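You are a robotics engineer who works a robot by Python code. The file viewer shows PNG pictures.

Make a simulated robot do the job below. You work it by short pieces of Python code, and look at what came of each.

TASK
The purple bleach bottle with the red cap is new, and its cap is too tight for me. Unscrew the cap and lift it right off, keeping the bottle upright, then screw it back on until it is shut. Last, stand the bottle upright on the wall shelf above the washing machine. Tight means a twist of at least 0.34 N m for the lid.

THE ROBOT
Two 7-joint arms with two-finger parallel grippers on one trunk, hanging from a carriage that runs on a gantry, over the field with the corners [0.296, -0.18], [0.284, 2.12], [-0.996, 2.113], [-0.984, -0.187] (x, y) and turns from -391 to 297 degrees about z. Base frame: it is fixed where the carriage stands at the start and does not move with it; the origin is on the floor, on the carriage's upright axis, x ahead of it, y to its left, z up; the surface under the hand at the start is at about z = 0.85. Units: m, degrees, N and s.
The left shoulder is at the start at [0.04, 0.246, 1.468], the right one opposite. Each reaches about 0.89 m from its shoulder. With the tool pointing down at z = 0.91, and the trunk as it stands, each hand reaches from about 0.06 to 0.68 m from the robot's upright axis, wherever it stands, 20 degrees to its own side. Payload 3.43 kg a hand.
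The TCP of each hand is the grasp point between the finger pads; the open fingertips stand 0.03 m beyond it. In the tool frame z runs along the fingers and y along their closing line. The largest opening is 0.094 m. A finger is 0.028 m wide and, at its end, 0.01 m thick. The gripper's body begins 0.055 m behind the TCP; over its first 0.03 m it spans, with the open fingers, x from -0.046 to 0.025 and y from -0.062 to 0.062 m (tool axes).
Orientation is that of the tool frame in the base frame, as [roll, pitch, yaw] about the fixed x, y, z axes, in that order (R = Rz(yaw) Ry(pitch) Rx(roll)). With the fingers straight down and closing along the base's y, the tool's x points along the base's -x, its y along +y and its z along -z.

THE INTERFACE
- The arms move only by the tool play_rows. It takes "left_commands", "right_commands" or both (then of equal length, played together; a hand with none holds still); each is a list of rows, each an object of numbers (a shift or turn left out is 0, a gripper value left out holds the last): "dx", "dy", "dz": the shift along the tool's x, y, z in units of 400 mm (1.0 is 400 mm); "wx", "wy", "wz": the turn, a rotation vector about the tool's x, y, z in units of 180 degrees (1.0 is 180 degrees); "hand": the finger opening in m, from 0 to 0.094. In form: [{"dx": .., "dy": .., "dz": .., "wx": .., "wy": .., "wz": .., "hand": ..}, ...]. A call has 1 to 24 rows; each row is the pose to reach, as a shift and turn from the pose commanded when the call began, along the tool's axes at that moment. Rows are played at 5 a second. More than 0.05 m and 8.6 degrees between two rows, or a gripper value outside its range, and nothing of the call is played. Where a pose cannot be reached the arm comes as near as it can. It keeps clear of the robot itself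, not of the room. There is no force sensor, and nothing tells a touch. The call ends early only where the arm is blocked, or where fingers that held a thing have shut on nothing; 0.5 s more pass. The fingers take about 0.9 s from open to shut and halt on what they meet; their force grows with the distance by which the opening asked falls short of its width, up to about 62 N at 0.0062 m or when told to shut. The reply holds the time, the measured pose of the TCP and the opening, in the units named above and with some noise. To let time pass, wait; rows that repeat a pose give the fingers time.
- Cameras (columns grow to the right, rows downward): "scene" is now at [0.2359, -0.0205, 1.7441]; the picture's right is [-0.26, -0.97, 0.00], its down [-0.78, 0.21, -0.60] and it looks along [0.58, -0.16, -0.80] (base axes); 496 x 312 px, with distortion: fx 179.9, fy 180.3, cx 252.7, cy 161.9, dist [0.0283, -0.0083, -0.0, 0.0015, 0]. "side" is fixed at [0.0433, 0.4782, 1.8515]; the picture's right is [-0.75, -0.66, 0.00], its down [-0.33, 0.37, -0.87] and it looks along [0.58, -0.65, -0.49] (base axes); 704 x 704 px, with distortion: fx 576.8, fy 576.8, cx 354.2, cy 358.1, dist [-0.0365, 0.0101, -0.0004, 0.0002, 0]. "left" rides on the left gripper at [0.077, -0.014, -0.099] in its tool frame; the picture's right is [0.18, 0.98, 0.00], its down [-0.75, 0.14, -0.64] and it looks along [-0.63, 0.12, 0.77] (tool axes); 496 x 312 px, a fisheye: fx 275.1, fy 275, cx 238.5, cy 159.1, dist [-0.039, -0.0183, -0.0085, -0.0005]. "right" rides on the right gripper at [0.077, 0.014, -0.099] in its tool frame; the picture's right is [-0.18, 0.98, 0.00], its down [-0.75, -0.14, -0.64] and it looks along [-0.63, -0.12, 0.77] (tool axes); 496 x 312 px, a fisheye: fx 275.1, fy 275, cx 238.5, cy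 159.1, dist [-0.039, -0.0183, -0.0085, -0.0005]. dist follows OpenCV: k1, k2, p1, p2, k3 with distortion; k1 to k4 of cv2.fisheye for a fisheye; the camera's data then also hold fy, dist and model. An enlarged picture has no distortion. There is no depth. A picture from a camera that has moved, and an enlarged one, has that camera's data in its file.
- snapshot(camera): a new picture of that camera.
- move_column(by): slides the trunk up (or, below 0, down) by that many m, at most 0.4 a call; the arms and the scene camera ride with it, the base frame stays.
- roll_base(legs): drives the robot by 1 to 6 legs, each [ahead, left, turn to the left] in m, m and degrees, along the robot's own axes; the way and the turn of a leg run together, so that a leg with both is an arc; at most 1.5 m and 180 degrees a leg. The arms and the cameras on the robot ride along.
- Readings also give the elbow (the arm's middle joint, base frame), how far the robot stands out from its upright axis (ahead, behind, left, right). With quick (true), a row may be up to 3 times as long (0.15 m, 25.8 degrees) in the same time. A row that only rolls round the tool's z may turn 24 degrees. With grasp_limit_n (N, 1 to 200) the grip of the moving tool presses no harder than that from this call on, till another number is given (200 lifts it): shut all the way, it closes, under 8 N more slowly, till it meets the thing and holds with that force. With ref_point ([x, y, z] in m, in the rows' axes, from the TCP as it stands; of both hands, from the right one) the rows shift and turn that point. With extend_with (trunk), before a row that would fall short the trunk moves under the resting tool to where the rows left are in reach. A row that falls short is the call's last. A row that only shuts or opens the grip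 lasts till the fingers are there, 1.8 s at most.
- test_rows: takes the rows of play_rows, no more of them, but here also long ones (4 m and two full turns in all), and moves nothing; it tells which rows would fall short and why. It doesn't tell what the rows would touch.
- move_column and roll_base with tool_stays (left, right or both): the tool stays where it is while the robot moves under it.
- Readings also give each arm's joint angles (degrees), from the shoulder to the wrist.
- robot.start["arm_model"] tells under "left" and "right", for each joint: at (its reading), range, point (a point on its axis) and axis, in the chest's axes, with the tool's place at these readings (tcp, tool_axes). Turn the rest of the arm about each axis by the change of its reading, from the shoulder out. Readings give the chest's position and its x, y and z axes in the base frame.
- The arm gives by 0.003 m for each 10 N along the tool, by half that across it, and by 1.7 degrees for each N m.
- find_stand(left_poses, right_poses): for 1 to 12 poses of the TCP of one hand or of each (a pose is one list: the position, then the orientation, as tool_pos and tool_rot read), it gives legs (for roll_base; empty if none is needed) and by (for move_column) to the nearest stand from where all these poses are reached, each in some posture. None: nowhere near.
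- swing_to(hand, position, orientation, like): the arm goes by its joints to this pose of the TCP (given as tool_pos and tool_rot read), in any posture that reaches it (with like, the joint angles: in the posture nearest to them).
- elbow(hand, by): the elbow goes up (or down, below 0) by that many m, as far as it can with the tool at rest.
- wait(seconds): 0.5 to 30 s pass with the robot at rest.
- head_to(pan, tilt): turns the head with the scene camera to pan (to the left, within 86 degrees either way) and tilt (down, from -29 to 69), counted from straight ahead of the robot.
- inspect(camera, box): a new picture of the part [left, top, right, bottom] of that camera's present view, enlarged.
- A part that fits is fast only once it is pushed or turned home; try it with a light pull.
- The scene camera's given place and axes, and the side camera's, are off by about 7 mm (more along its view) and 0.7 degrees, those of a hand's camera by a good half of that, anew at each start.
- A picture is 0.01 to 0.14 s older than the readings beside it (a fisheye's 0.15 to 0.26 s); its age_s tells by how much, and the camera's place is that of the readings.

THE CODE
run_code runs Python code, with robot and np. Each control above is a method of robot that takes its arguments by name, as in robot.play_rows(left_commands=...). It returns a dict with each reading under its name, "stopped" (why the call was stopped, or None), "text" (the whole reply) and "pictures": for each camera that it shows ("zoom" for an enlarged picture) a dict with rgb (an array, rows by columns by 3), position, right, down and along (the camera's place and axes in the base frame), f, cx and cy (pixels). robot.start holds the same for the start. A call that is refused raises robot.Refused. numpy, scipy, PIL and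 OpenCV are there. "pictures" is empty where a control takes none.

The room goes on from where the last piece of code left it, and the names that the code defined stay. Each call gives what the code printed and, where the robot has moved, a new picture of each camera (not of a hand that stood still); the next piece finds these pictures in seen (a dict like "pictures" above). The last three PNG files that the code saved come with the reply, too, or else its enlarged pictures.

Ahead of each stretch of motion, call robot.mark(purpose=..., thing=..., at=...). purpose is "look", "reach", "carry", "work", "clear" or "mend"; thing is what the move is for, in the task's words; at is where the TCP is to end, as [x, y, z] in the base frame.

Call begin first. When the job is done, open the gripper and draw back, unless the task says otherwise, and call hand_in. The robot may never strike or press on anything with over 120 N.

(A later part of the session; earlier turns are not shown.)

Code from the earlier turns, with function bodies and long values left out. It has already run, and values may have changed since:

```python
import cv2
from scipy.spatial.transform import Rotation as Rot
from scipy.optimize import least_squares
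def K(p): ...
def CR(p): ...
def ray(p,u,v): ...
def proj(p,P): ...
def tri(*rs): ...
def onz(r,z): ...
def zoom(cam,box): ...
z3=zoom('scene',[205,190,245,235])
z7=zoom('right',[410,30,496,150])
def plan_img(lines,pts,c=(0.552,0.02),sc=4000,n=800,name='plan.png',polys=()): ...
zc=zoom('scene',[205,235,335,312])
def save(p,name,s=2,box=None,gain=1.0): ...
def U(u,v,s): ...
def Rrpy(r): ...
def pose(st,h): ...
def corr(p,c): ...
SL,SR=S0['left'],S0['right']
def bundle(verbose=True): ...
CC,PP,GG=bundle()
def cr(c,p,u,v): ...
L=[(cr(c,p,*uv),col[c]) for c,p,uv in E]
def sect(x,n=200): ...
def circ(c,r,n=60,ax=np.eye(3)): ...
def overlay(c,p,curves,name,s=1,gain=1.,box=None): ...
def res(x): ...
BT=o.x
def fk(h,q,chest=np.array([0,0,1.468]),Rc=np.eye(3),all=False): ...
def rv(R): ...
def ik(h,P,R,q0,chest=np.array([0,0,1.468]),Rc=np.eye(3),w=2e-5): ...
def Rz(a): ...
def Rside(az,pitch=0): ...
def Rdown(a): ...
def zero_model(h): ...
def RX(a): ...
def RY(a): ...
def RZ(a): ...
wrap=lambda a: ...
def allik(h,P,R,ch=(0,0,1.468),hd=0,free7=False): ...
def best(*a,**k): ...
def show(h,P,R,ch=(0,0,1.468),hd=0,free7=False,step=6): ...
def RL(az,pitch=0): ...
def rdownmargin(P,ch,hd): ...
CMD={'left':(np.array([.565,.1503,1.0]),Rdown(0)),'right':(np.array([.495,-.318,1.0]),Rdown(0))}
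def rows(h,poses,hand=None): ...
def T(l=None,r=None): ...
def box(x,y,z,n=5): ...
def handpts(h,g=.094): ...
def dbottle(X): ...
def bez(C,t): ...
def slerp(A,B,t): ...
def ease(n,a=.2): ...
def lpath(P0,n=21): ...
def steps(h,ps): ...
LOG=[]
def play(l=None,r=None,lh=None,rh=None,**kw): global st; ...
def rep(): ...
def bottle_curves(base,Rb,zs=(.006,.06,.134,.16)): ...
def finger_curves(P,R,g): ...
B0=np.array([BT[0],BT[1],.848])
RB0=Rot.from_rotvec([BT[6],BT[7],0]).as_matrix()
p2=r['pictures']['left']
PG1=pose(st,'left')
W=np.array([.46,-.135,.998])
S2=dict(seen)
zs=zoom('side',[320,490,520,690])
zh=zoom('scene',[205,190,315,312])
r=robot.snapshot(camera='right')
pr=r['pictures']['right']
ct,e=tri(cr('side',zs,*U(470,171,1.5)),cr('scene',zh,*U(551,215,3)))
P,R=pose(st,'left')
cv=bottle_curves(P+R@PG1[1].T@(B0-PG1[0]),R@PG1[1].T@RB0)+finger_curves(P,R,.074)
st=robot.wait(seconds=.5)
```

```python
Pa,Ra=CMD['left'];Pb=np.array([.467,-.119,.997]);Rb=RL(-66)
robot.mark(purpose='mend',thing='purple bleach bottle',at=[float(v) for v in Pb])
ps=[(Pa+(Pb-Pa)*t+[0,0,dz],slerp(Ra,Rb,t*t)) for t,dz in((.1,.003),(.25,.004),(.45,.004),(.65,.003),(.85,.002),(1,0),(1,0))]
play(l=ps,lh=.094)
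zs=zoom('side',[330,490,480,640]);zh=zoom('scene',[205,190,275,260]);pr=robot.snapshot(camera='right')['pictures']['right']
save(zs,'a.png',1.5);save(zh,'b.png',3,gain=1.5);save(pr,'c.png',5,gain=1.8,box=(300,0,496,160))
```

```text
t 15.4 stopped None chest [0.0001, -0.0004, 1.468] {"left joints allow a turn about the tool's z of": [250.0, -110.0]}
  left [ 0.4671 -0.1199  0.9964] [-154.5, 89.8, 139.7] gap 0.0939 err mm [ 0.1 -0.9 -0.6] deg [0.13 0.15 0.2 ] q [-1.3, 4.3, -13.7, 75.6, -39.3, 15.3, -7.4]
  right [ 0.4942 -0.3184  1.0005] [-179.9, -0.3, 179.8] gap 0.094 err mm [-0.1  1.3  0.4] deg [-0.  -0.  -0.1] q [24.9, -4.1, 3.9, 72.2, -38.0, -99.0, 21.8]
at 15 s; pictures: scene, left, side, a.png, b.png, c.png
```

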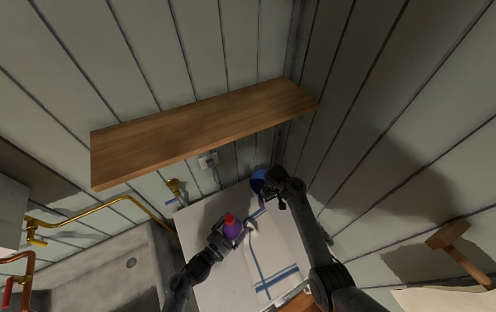

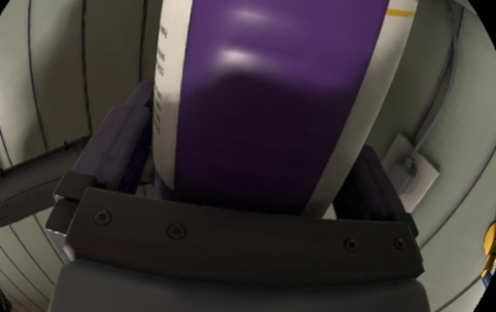

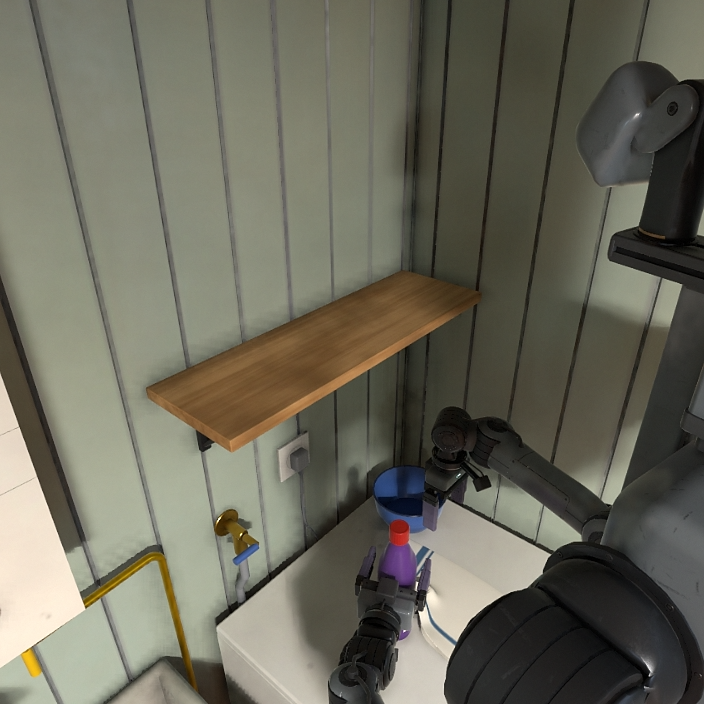

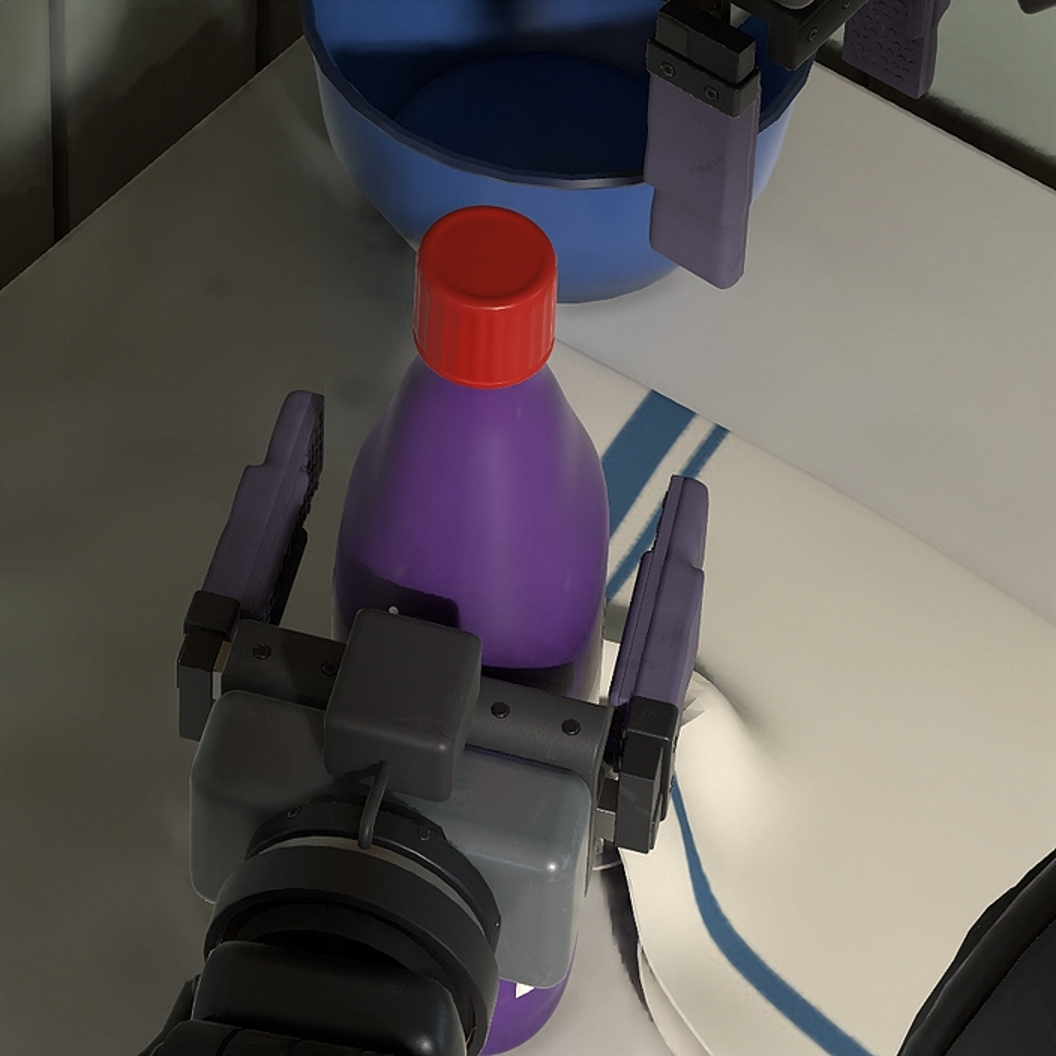

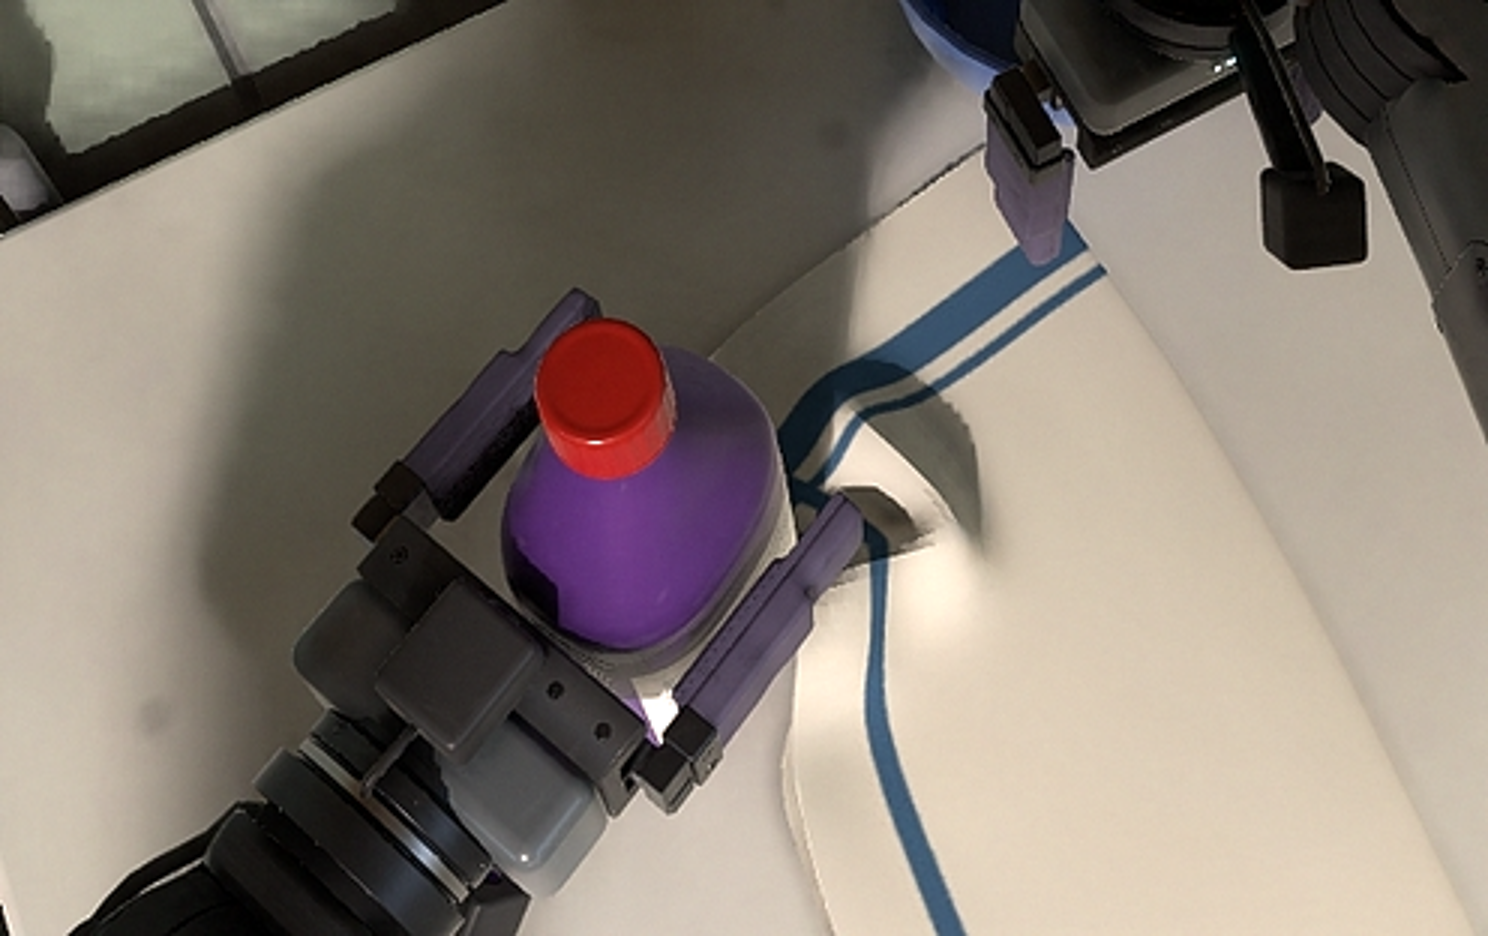

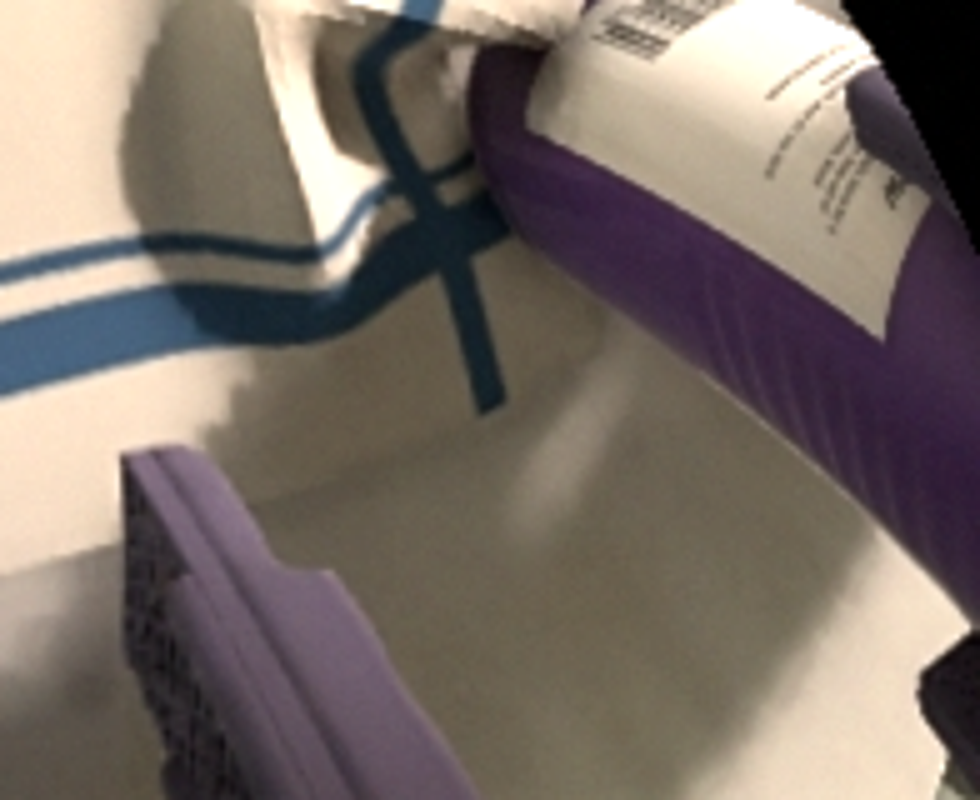

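```python
S3=dict(seen);zs3,zh3,pr3=zs,zh,pr;pl3=seen['left'];PL3=pose(st,'left')
ct3,e=tri(cr('side',zs,*U(487,256,1.5)),cr('scene',zh,*U(601,381,3)));print('cap top',ct3,e)
Rb=Rz(24);base=ct3-Rb@[0,0,.2665]
cv=bottle_curves(base,Rb,zs=(.006,.06,.09,.12,.15))+finger_curves(*PL3,.094)
overlay('left',pl3,cv,'a.png',2.5,2.2);overlay('right',pr,cv,'b.png',5,1.8,box=(300,0,496,160));overlay('side',zs,cv,'c.png',1.5)
```

```text
cap top [ 0.4601 -0.1114  1.1142] [0.00017232005032376472, 0.00017232005032401468]
at 15 s; pictures: a.png, b.png, c.png
```

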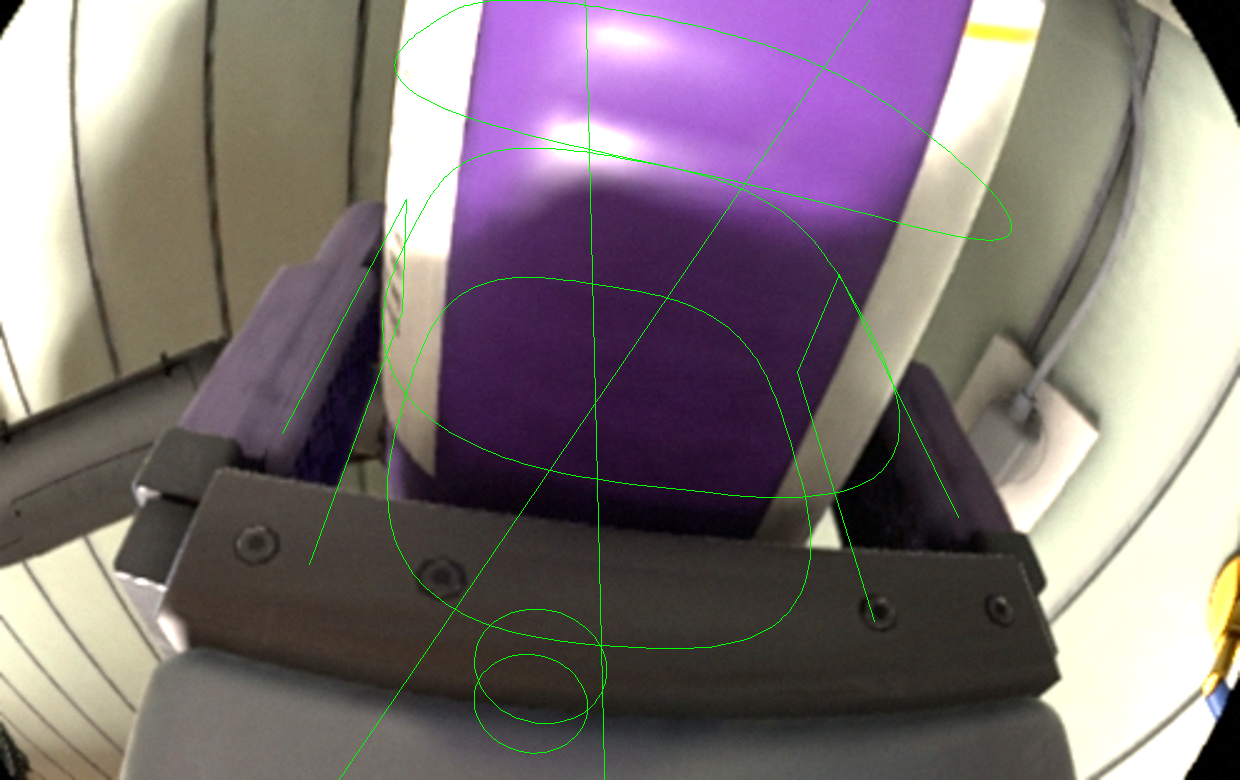

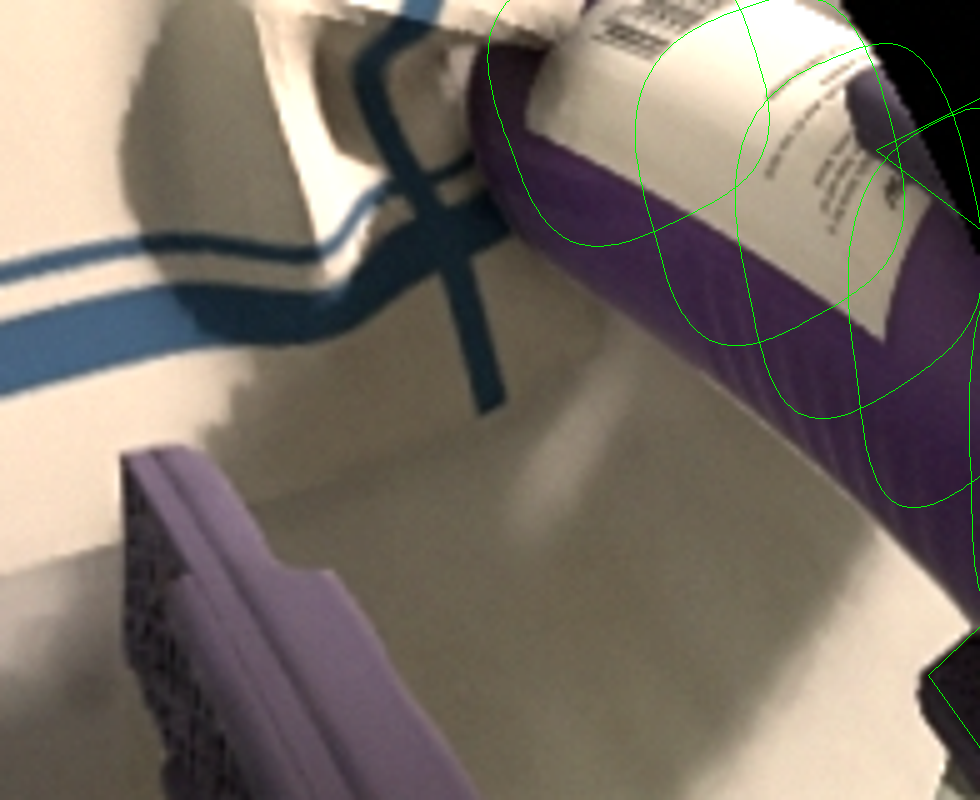

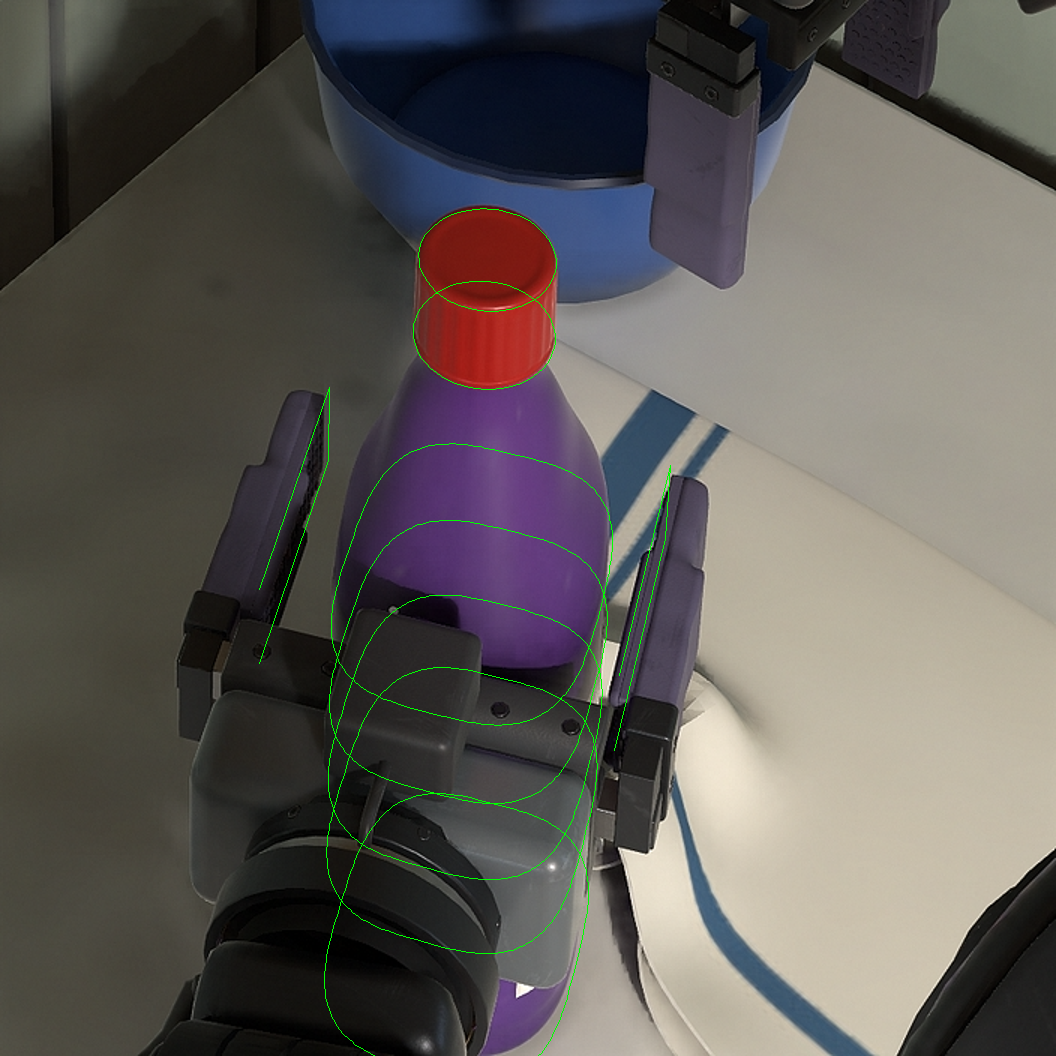

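```python
def Uc(u,v,s,ox,oy=0): a=U(u,v,s);return (a[0]+ox,a[1]+oy)
ST=[dict(sil=[l for l,_ in L],cap=PP['cap'],lab=[('FL',cr('left',SL,*U(343,23,2.5))),('FL',cr('left',SL,*U(193,110,2.5))),('FR',cr('right',z7,323,399)),('FR',cr('right',z7,490,441)),('FR',cr('scene',z3,*U(843,573,2.5))),('FR',cr('scene',z3,*U(807,447,2.5)))],x0=[.5516,.017,0,-.023,0]),
dict(sil=[cr('left',p2,*U(*q,2.5)) for q in[(422,10),(406,250),(405,380),(1012,10),(940,230),(860,405)]],cap=PP['cap']+[.002,0,0],lab=[('FL',cr('left',p2,*U(521,10,2.5))),('FL',cr('left',p2,*U(470,490,2.5))),('BL',cr('left',p2,*U(916,152,2.5))),('BL',cr('left',p2,*U(755,520,2.5)))],x0=[.5516,.017,0,-.023,0]),
dict(sil=[cr('left',pl3,*U(*q,2.5)) for q in[(405,10),(385,200),(383,380),(1043,30),(968,225),(850,470)]]+[cr('right',pr3,*Uc(*q,5,300)) for q in[(560,280),(720,390),(860,505)]]+[cr('side',zs3,*U(*q,1.5)) for q in[(332,610),(607,590),(601,680)]]+[cr('scene',zh3,*U(*q,3)) for q in[(783,450),(797,530)]],cap=ct3,
 lab=[('FL',cr('left',pl3,*U(482,10,2.5))),('FL',cr('left',pl3,*U(435,473,2.5))),('BL',cr('left',pl3,*U(968,10,2.5))),('BL',cr('left',pl3,*U(760,525,2.5))),('FR',cr('right',pr3,*Uc(525,125,5,300))),('FR',cr('right',pr3,*Uc(883,342,5,300)))],x0=[.463,-.117,.42,-.02,-.01])]
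def sp(a,b,e,t): return np.array([b*np.cos(t)**(2/e),a*np.sin(t)**(2/e)])
def bR(y): return Rot.from_rotvec([y[3],y[4],0]).as_matrix()@Rz(np.degrees(y[2]))
def res(x):
    a,b,e,tf,tb=x[:5];Q=sect([0,0,a,b,0,e],1000);r=[(e-2.8)/.7]
    LB={'FL':sp(a,b,e,tf)*[-1,1],'FR':sp(a,b,e,tf)*[-1,-1],'BL':sp(a,b,e,tb)}
    for s,y in zip(ST,x[5:].reshape(-1,5)):
        Rb=bR(y);t=np.array([y[0],y[1],.848])
        def ln(o,d):
            o=Rb.T@(o-t);d=Rb.T@d;n=np.array([-d[1],d[0]]);n/=np.linalg.norm(n)
            return o[:2],(n if o[:2]@n>0 else -n)
        for l in s['sil']: o,n=ln(*l);r.append(((Q-o)@n).max()/.001)
        for k,l in s['lab']: o,n=ln(*l);r.append((LB[k]-o)@n/.001)
        r+=list((Rb.T@(s['cap']-t))[:2]/.001)
    return np.array(r)
o=least_squares(res,np.r_[.044,.035,2.8,1.05,1.05,np.ravel([s['x0'] for s in ST])],x_scale='jac');print(o.x[:5],np.round(o.fun,1))
Y=o.x[5:].reshape(-1,5)
for y in Y:print(y[:2],np.degrees(y[2:]))
BT[2:6]=[o.x[0],o.x[1],0,o.x[2]]
```

```text
[0.0439 0.035  2.8315 1.0519 1.235 ] [ 0.   1.3  0.2 -0.  -0.  -0.2 -0.8 -0.2  0.8  0.4 -1.4 -0.7 -0.   0.4  0.6  1.2 -0.6  0.2  0.1 -0.5 -0.5  0.  -0.1  0.4 -0.  -0.1 -0.2 -0.2 -0.   0.4  0.5
 -0.2 -0.4  0.6  0.3  0.1 -0.5 -0.6 -0.2 -0.2  0.6  0.4 -0.7 -0.2  0.3 -0.6 -0.1 -0.3  0.2  0.6  0.3  0.4  0.1 -0.2  0.5 -0.6 -0.1 -0. ]
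[0.5519 0.0169] [-0.3563 -1.3952 -0.3588]
[0.5465 0.0132] [-0.8077 -2.2379  1.1152]
[ 0.466  -0.1189] [29.9113 -1.6313 -1.2569]
at 15 s; pictures: none, as the robot has not moved
```

```python
y=Y[2];Tl=Rot.from_rotvec([y[3],y[4],0]).as_matrix()
Pb=np.array([y[0],y[1],.848])+Tl@[0,0,.128];Rb=Tl@RL(-60)
print((Pb+handpts('left')@Rb.T)[:,2].min())
robot.mark(purpose='mend',thing='purple bleach bottle',at=[float(v) for v in Pb])
Pa,Ra=CMD['left']
ps=[(Pa+(Pb-Pa)*t,slerp(Ra,Rb,t)) for t in ease(4,.4)]+[(Pb,Rb)]*5
play(l=ps,lh=[.094]*5+[0]*4,grasp_limit_n=200)
zs=zoom('side',[330,490,480,640]);zh=zoom('scene',[205,190,275,260])
save(zs,'a.png',1.5);save(zh,'b.png',3,gain=1.5)
```

```text
0.8663805920376323
t 18.0 stopped None chest [-0.0003, -0.0008, 1.4661] {"left joints allow a turn about the tool's z of": [250.0, -90.0]}
  left [ 0.4641 -0.1157  0.9759] [-3.9, 88.1, -63.8] gap 0.0737 err mm [ 0.9 -0.4 -0. ] deg [-0.08  0.42  0.09] q [-3.0, 1.8, -13.2, 71.5, -35.0, 20.7, -11.4]
  right [ 0.494  -0.3185  1.0004] [-179.9, -0.3, 179.8] gap 0.094 err mm [-0.3  1.2  0.3] deg [-0.  -0.  -0.1] q [25.0, -4.1, 3.9, 72.2, -38.0, -99.0, 21.8]
at 18 s; pictures: scene, left, side, a.png, b.png
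```

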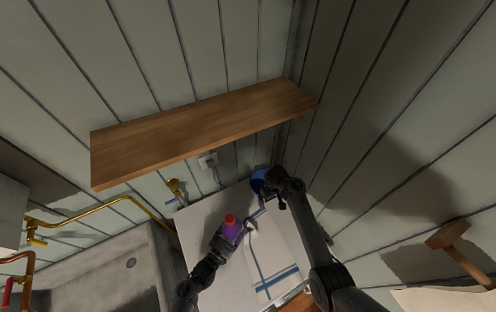

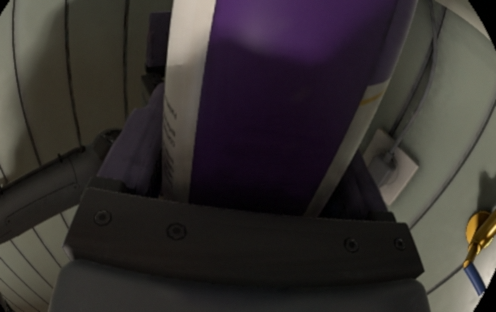

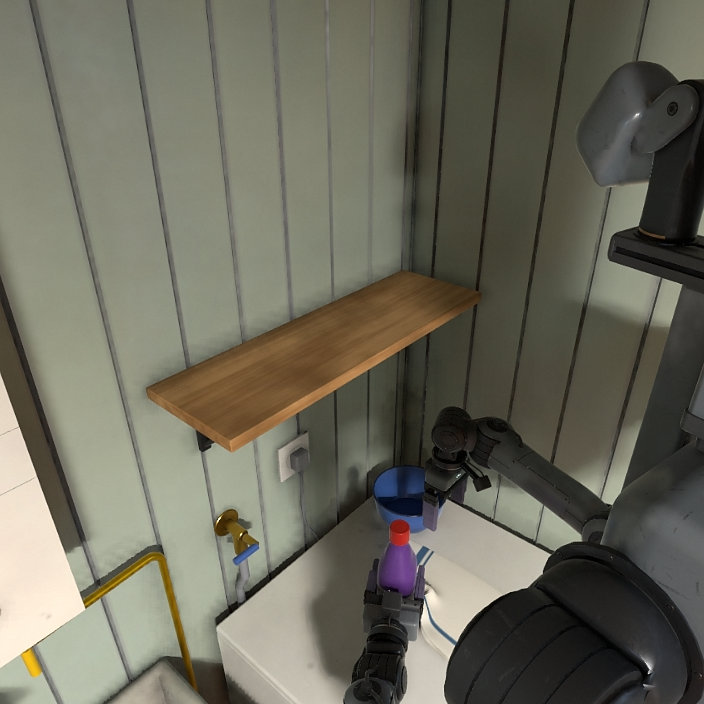

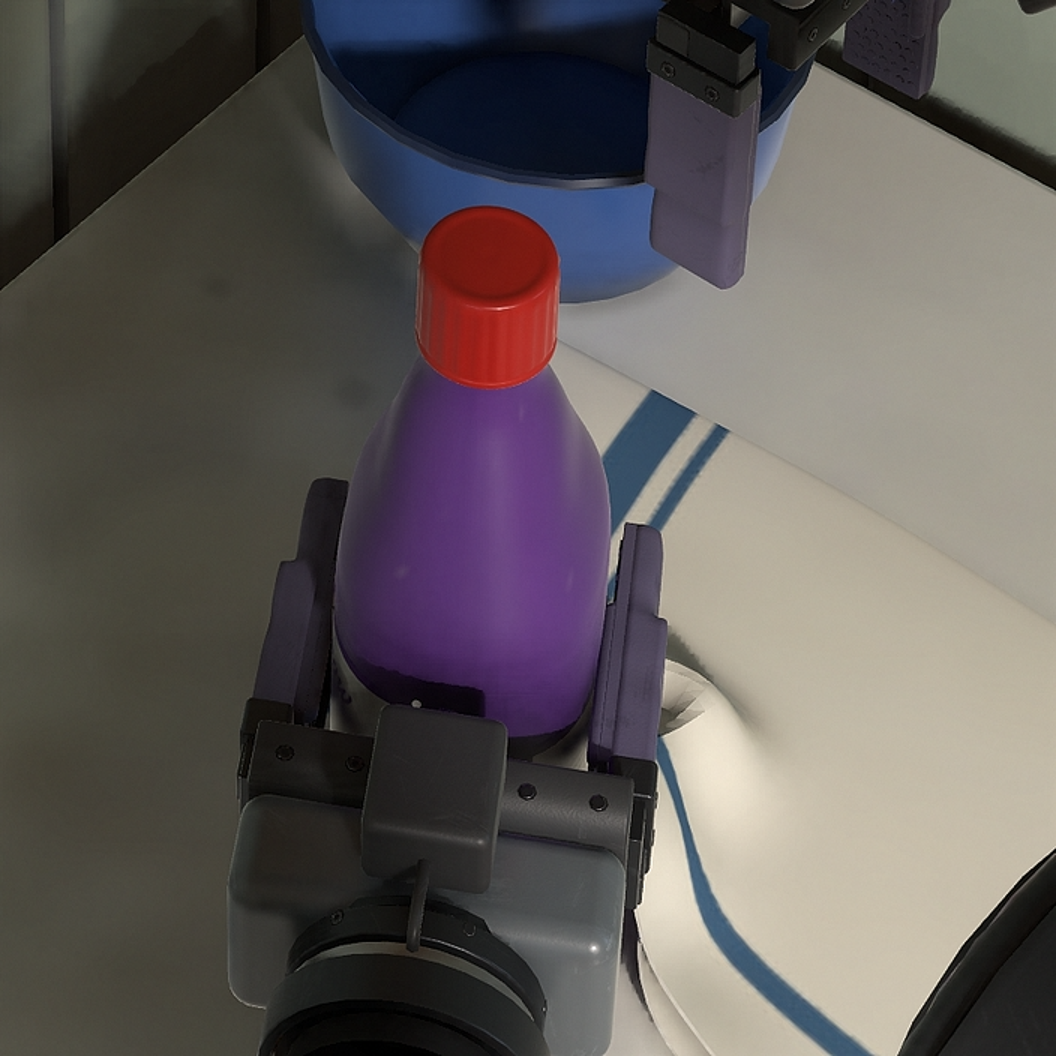

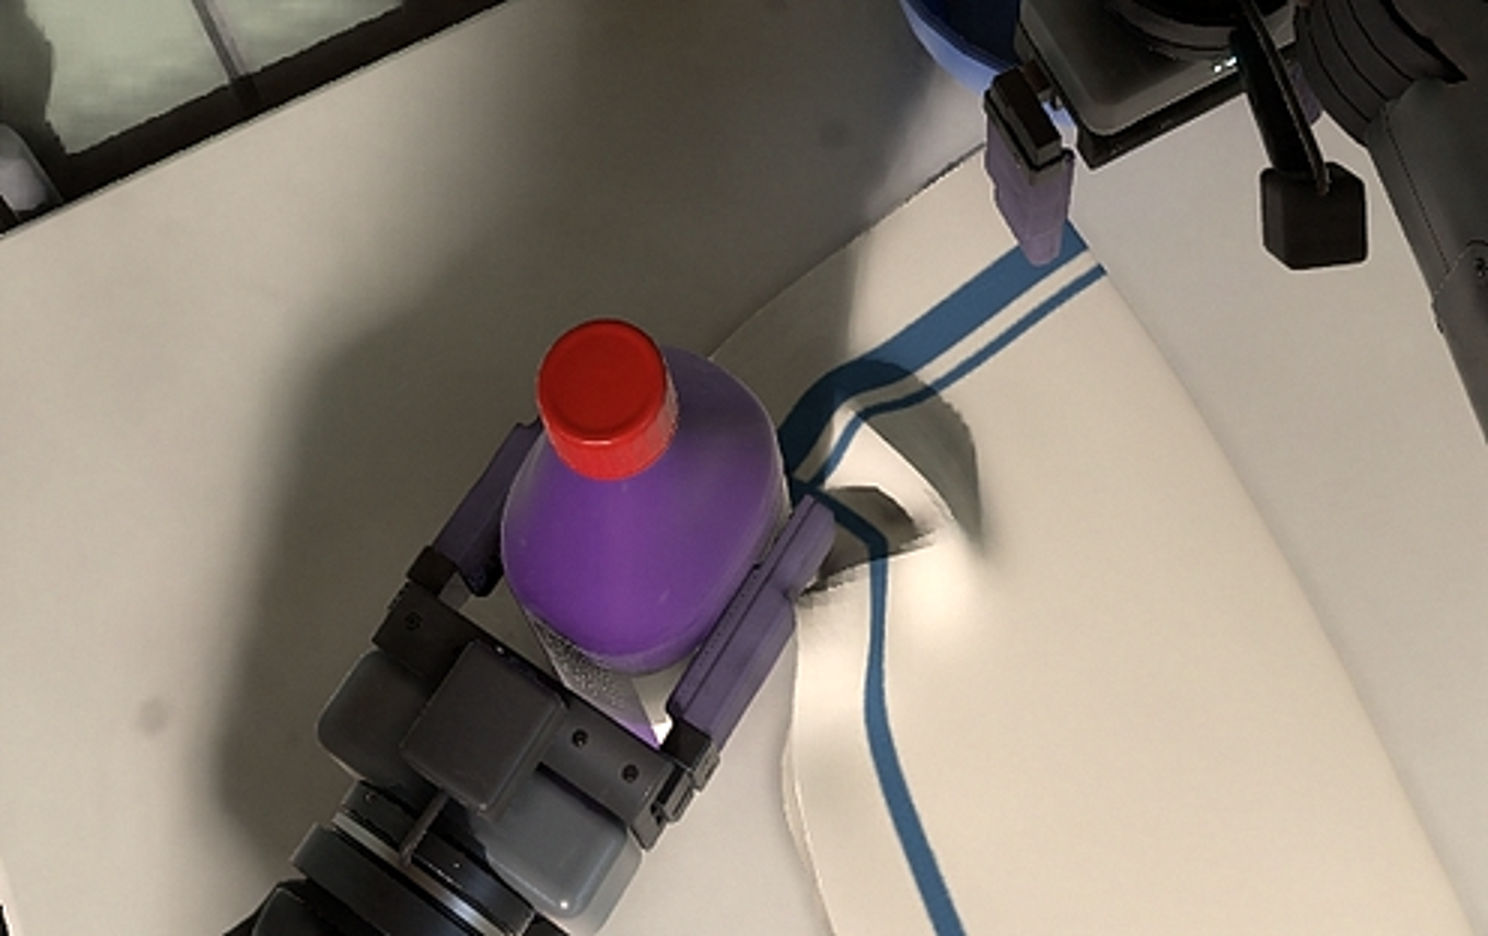

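```python
ct4,e=tri(cr('side',zs,*U(490,256,1.5)),cr('scene',zh,*U(604,381,3)));PL4=pose(st,'left');pl4=seen['left']
print(ct4,e,PL4[1].T@(ct4-PL4[0]),zh['position'],zh3['position'])
def capmask(p):
    a=p['rgb'].astype(float);m=((a[...,0]>1.9*a[...,1])&(a[...,0]>1.9*a[...,2])&(a[...,0]>45)&(np.abs(a[...,1]-a[...,2])<.16*a[...,0])).astype(np.uint8)
    m=cv2.morphologyEx(m,cv2.MORPH_CLOSE,np.ones((5,5),np.uint8))
    cs,_=cv2.findContours(m,cv2.RETR_EXTERNAL,cv2.CHAIN_APPROX_NONE);return cv2.convexHull(max(cs,key=cv2.contourArea))
def cen(h): M=cv2.moments(h);return M['m10']/M['m00'],M['m01']/M['m00']
def zoomat(cam,P,half):
    p=robot.snapshot(camera=cam)['pictures'][cam];u,v=proj(corr(p,CC[cam]),P)[0];H,Wd=p['rgb'].shape[:2]
    u=min(max(u,half),Wd-half);v=min(max(v,half),H-half)
    return zoom(cam,[int(u-half),int(v-half),int(u+half),int(v+half)])
def capmid(a,b): return tri(cr('side',a,*cen(capmask(a))),cr('scene',b,*cen(capmask(b))))
c4,e=capmid(zs,zh);print('mid',c4,e,PL4[1].T@(c4-PL4[0]))
Pa,Ra=CMD['left'];Pb=Pa+[0,0,.025]
robot.mark(purpose='mend',thing='purple bleach bottle',at=[float(v) for v in Pb])
play(l=[(Pa+(Pb-Pa)*t,Ra) for t in ease(5,.4)]+[(Pb,Ra)],lh=0)
zs=zoom('side',[330,490,480,640]);zh=zoom('scene',[205,190,275,260]);pr=robot.snapshot(camera='right')['pictures']['right']
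c5,e=capmid(zs,zh);P,R=pose(st,'left');print('mid',c5,e,R.T@(c5-P))
save(zs,'a.png',1.5);save(zh,'b.png',3,gain=1.5);save(pr,'c.png',5,gain=1.8,box=(300,0,496,160))
```

```text
[ 0.4598 -0.1123  1.1137] [0.000142480159125888, 0.0001424801591258359] [-0.1379 -0.0023 -0.0006] [ 0.2237 -0.0776  1.7442] [ 0.2237 -0.0775  1.7442]
mid [ 0.4598 -0.1115  1.1003] [0.00022746052396191302, 0.00022746052396193937] [-0.1245 -0.0019 -0.0017]
t 19.3 stopped None chest [-0.0005, -0.0007, 1.4661] {"left joints allow a turn about the tool's z of": [240.0, -80.0]}
  left [ 0.4629 -0.1147  0.9987] [-4.6, 88.2, -64.4] gap 0.0737 err mm [-0.3  0.6 -2.2] deg [0.   0.48 0.19] q [-5.1, 1.7, -12.4, 77.9, -34.9, 16.7, -9.3]
  right [ 0.4937 -0.3183  1.0003] [180.0, -0.4, 179.8] gap 0.094 err mm [-0.6  1.4  0.2] deg [ 0.1  0.1 -0.1] q [25.0, -4.2, 4.0, 72.2, -38.0, -99.0, 21.8]
mid [ 0.4593 -0.111   1.1246] [0.0001576651744535876, 0.00015766517445358014] [-0.126  -0.0016 -0.0011]
at 19 s; pictures: scene, left, side, a.png, b.png, c.png
```

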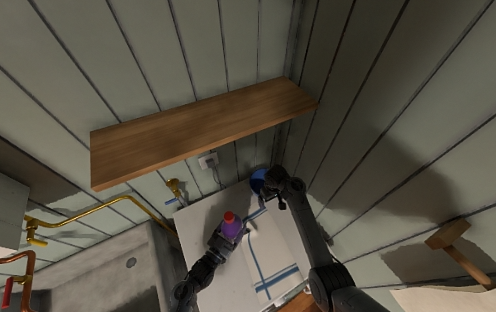

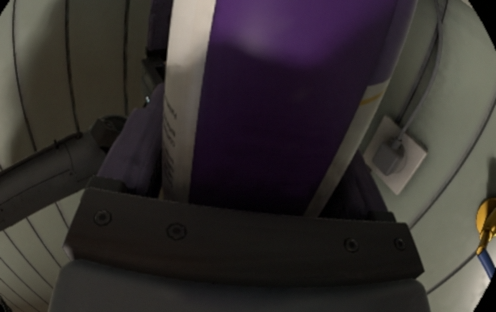

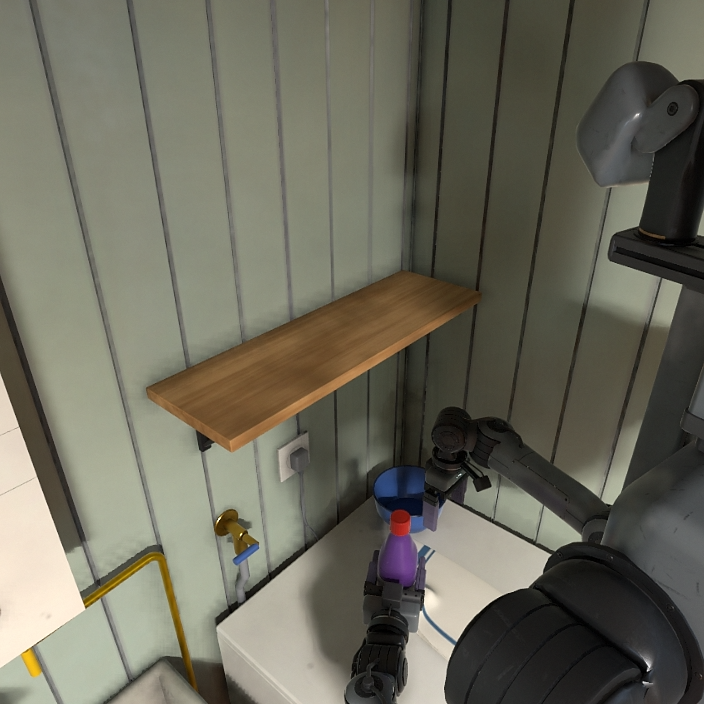

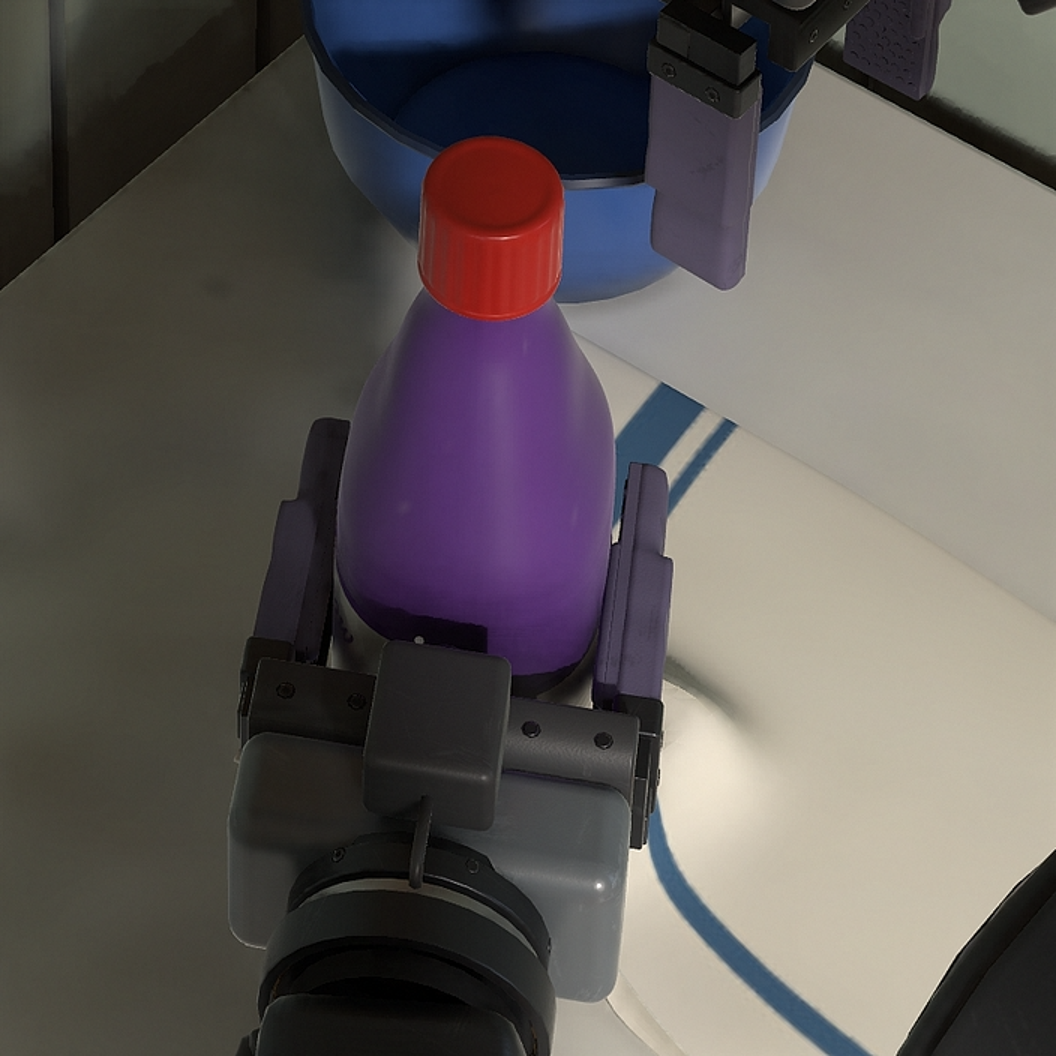

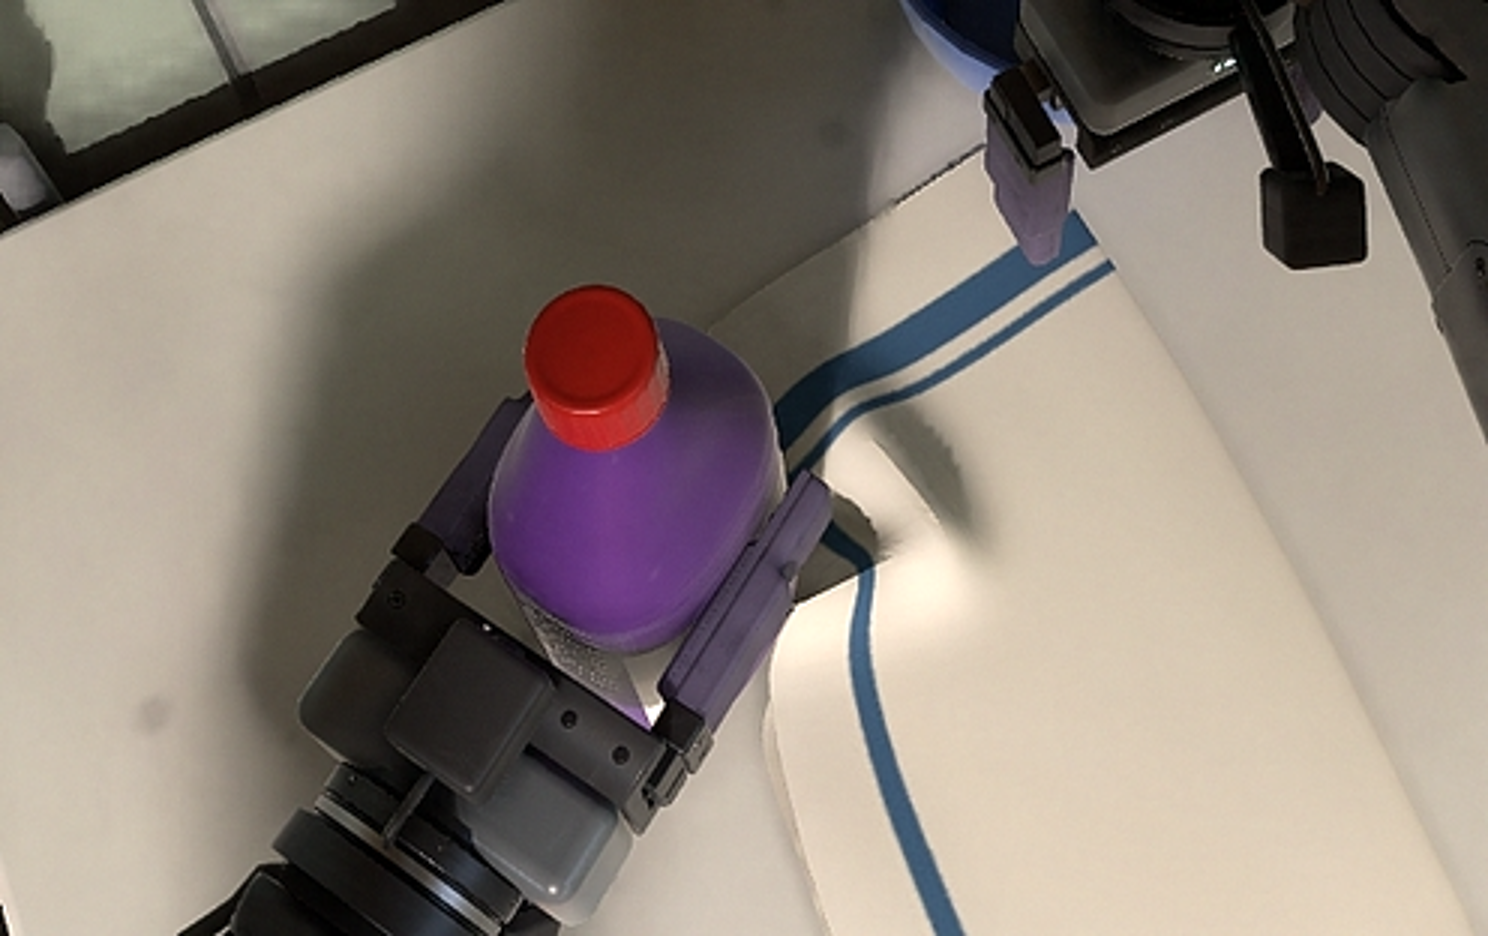

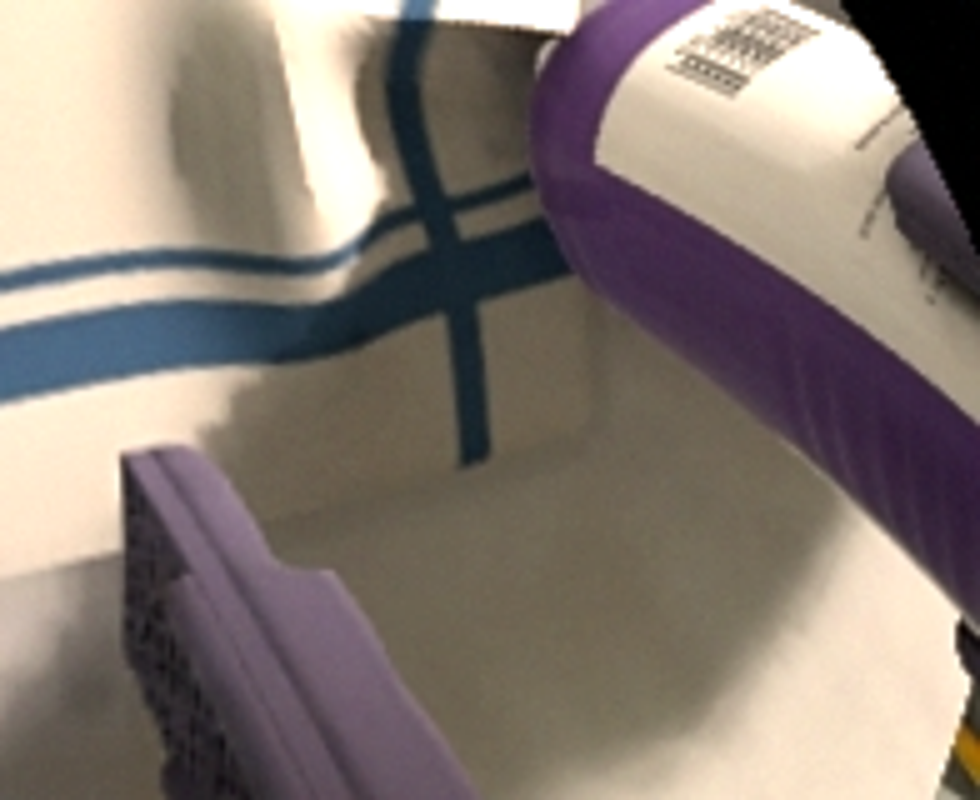

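```python
pl5=seen['left']
W=np.array([.46,-.015,.9742]);Rw=RL(-60)
robot.mark(purpose='carry',thing='purple bleach bottle',at=[float(v) for v in W])
Pa,Ra=CMD['left']
ps=[(bez([Pa,Pa+[0,.03,.012],W+[0,0,.045],W],t),slerp(Ra,Rw,min(1,t*1.4))) for t in ease(12,.4)]+[(W,Rw)]
print(steps('left',ps),T(l=ps))
play(l=ps,lh=0)
zs=zoom('side',[270,530,440,700]);zh=zoom('scene',[175,205,250,280])
c6,e=capmid(zs,zh);P,R=pose(st,'left');print('mid',c6,e,R.T@(c6-P))
save(zs,'a.png',1.5);save(zh,'b.png',2.5,gain=1.5)
ys=np.arange(.05,-.08,-.015);print('y',ys)
for x in np.arange(.67,.61,-.01):
    print('%.2f'%x,' '.join('%2d/%2d'%(min(rdownmargin((x,y,z),(0,0,1.468),0)[0] for z in(1.117,1.175)),best('left',(x,y,.974),RL(-46))[0]) for y in ys))
```

```text
(np.float64(0.015654538612407592), np.float64(0.3378590250069939)) every row is in reach
t 22.2 stopped None chest [-0.0003, -0.0008, 1.4662] {"left joints allow a turn about the tool's z of": [240.0, -190.0]}
  left [ 0.4598 -0.0173  0.9751] [-99.7, 89.7, -159.7] gap 0.0737 err mm [-0.2 -2.3  0.9] deg [-0.1   0.28  0.  ] q [-9.3, 10.2, -6.5, 79.3, -40.7, 22.0, -6.3]
  right [ 0.4941 -0.3184  1.0004] [-179.9, -0.3, 179.8] gap 0.094 err mm [-0.2  1.3  0.3] deg [-0.  -0.  -0.1] q [24.9, -4.1, 3.9, 72.2, -38.0, -99.0, 21.8]
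mid [ 0.4582 -0.0162  1.0987] [0.0010699758148335198, 0.001069975814833656] [-0.1236 -0.0015 -0.0019]
y [ 0.05   0.035  0.02   0.005 -0.01  -0.025 -0.04  -0.055 -0.07 ]
0.67 -1/-1 -1/-1  1/-1  5/-1  7/-1  9/-1  9/-1 10/-1 10/-1
0.66 -1/23  2/21  4/18  6/12  7/-1  7/-1  8/-1  9/-1  8/-1
0.65  1/30  3/28  5/27  5/24  5/21  7/17  7/-1  7/-1  6/-1
0.64  2/34  3/32  3/30  4/28  6/26  7/23  6/20  5/17  4/-1
0.63  1/36  2/34  3/32  5/30  6/28  5/26  4/23  3/21  3/17
0.62  1/38  2/36  4/34  5/32  4/30  3/28  3/26  2/23  1/20
0.61  1/39  3/38  4/36  4/34  3/32  2/30  1/28  1/25  0/23
at 22 s; pictures: scene, left, side, a.png, b.png
```

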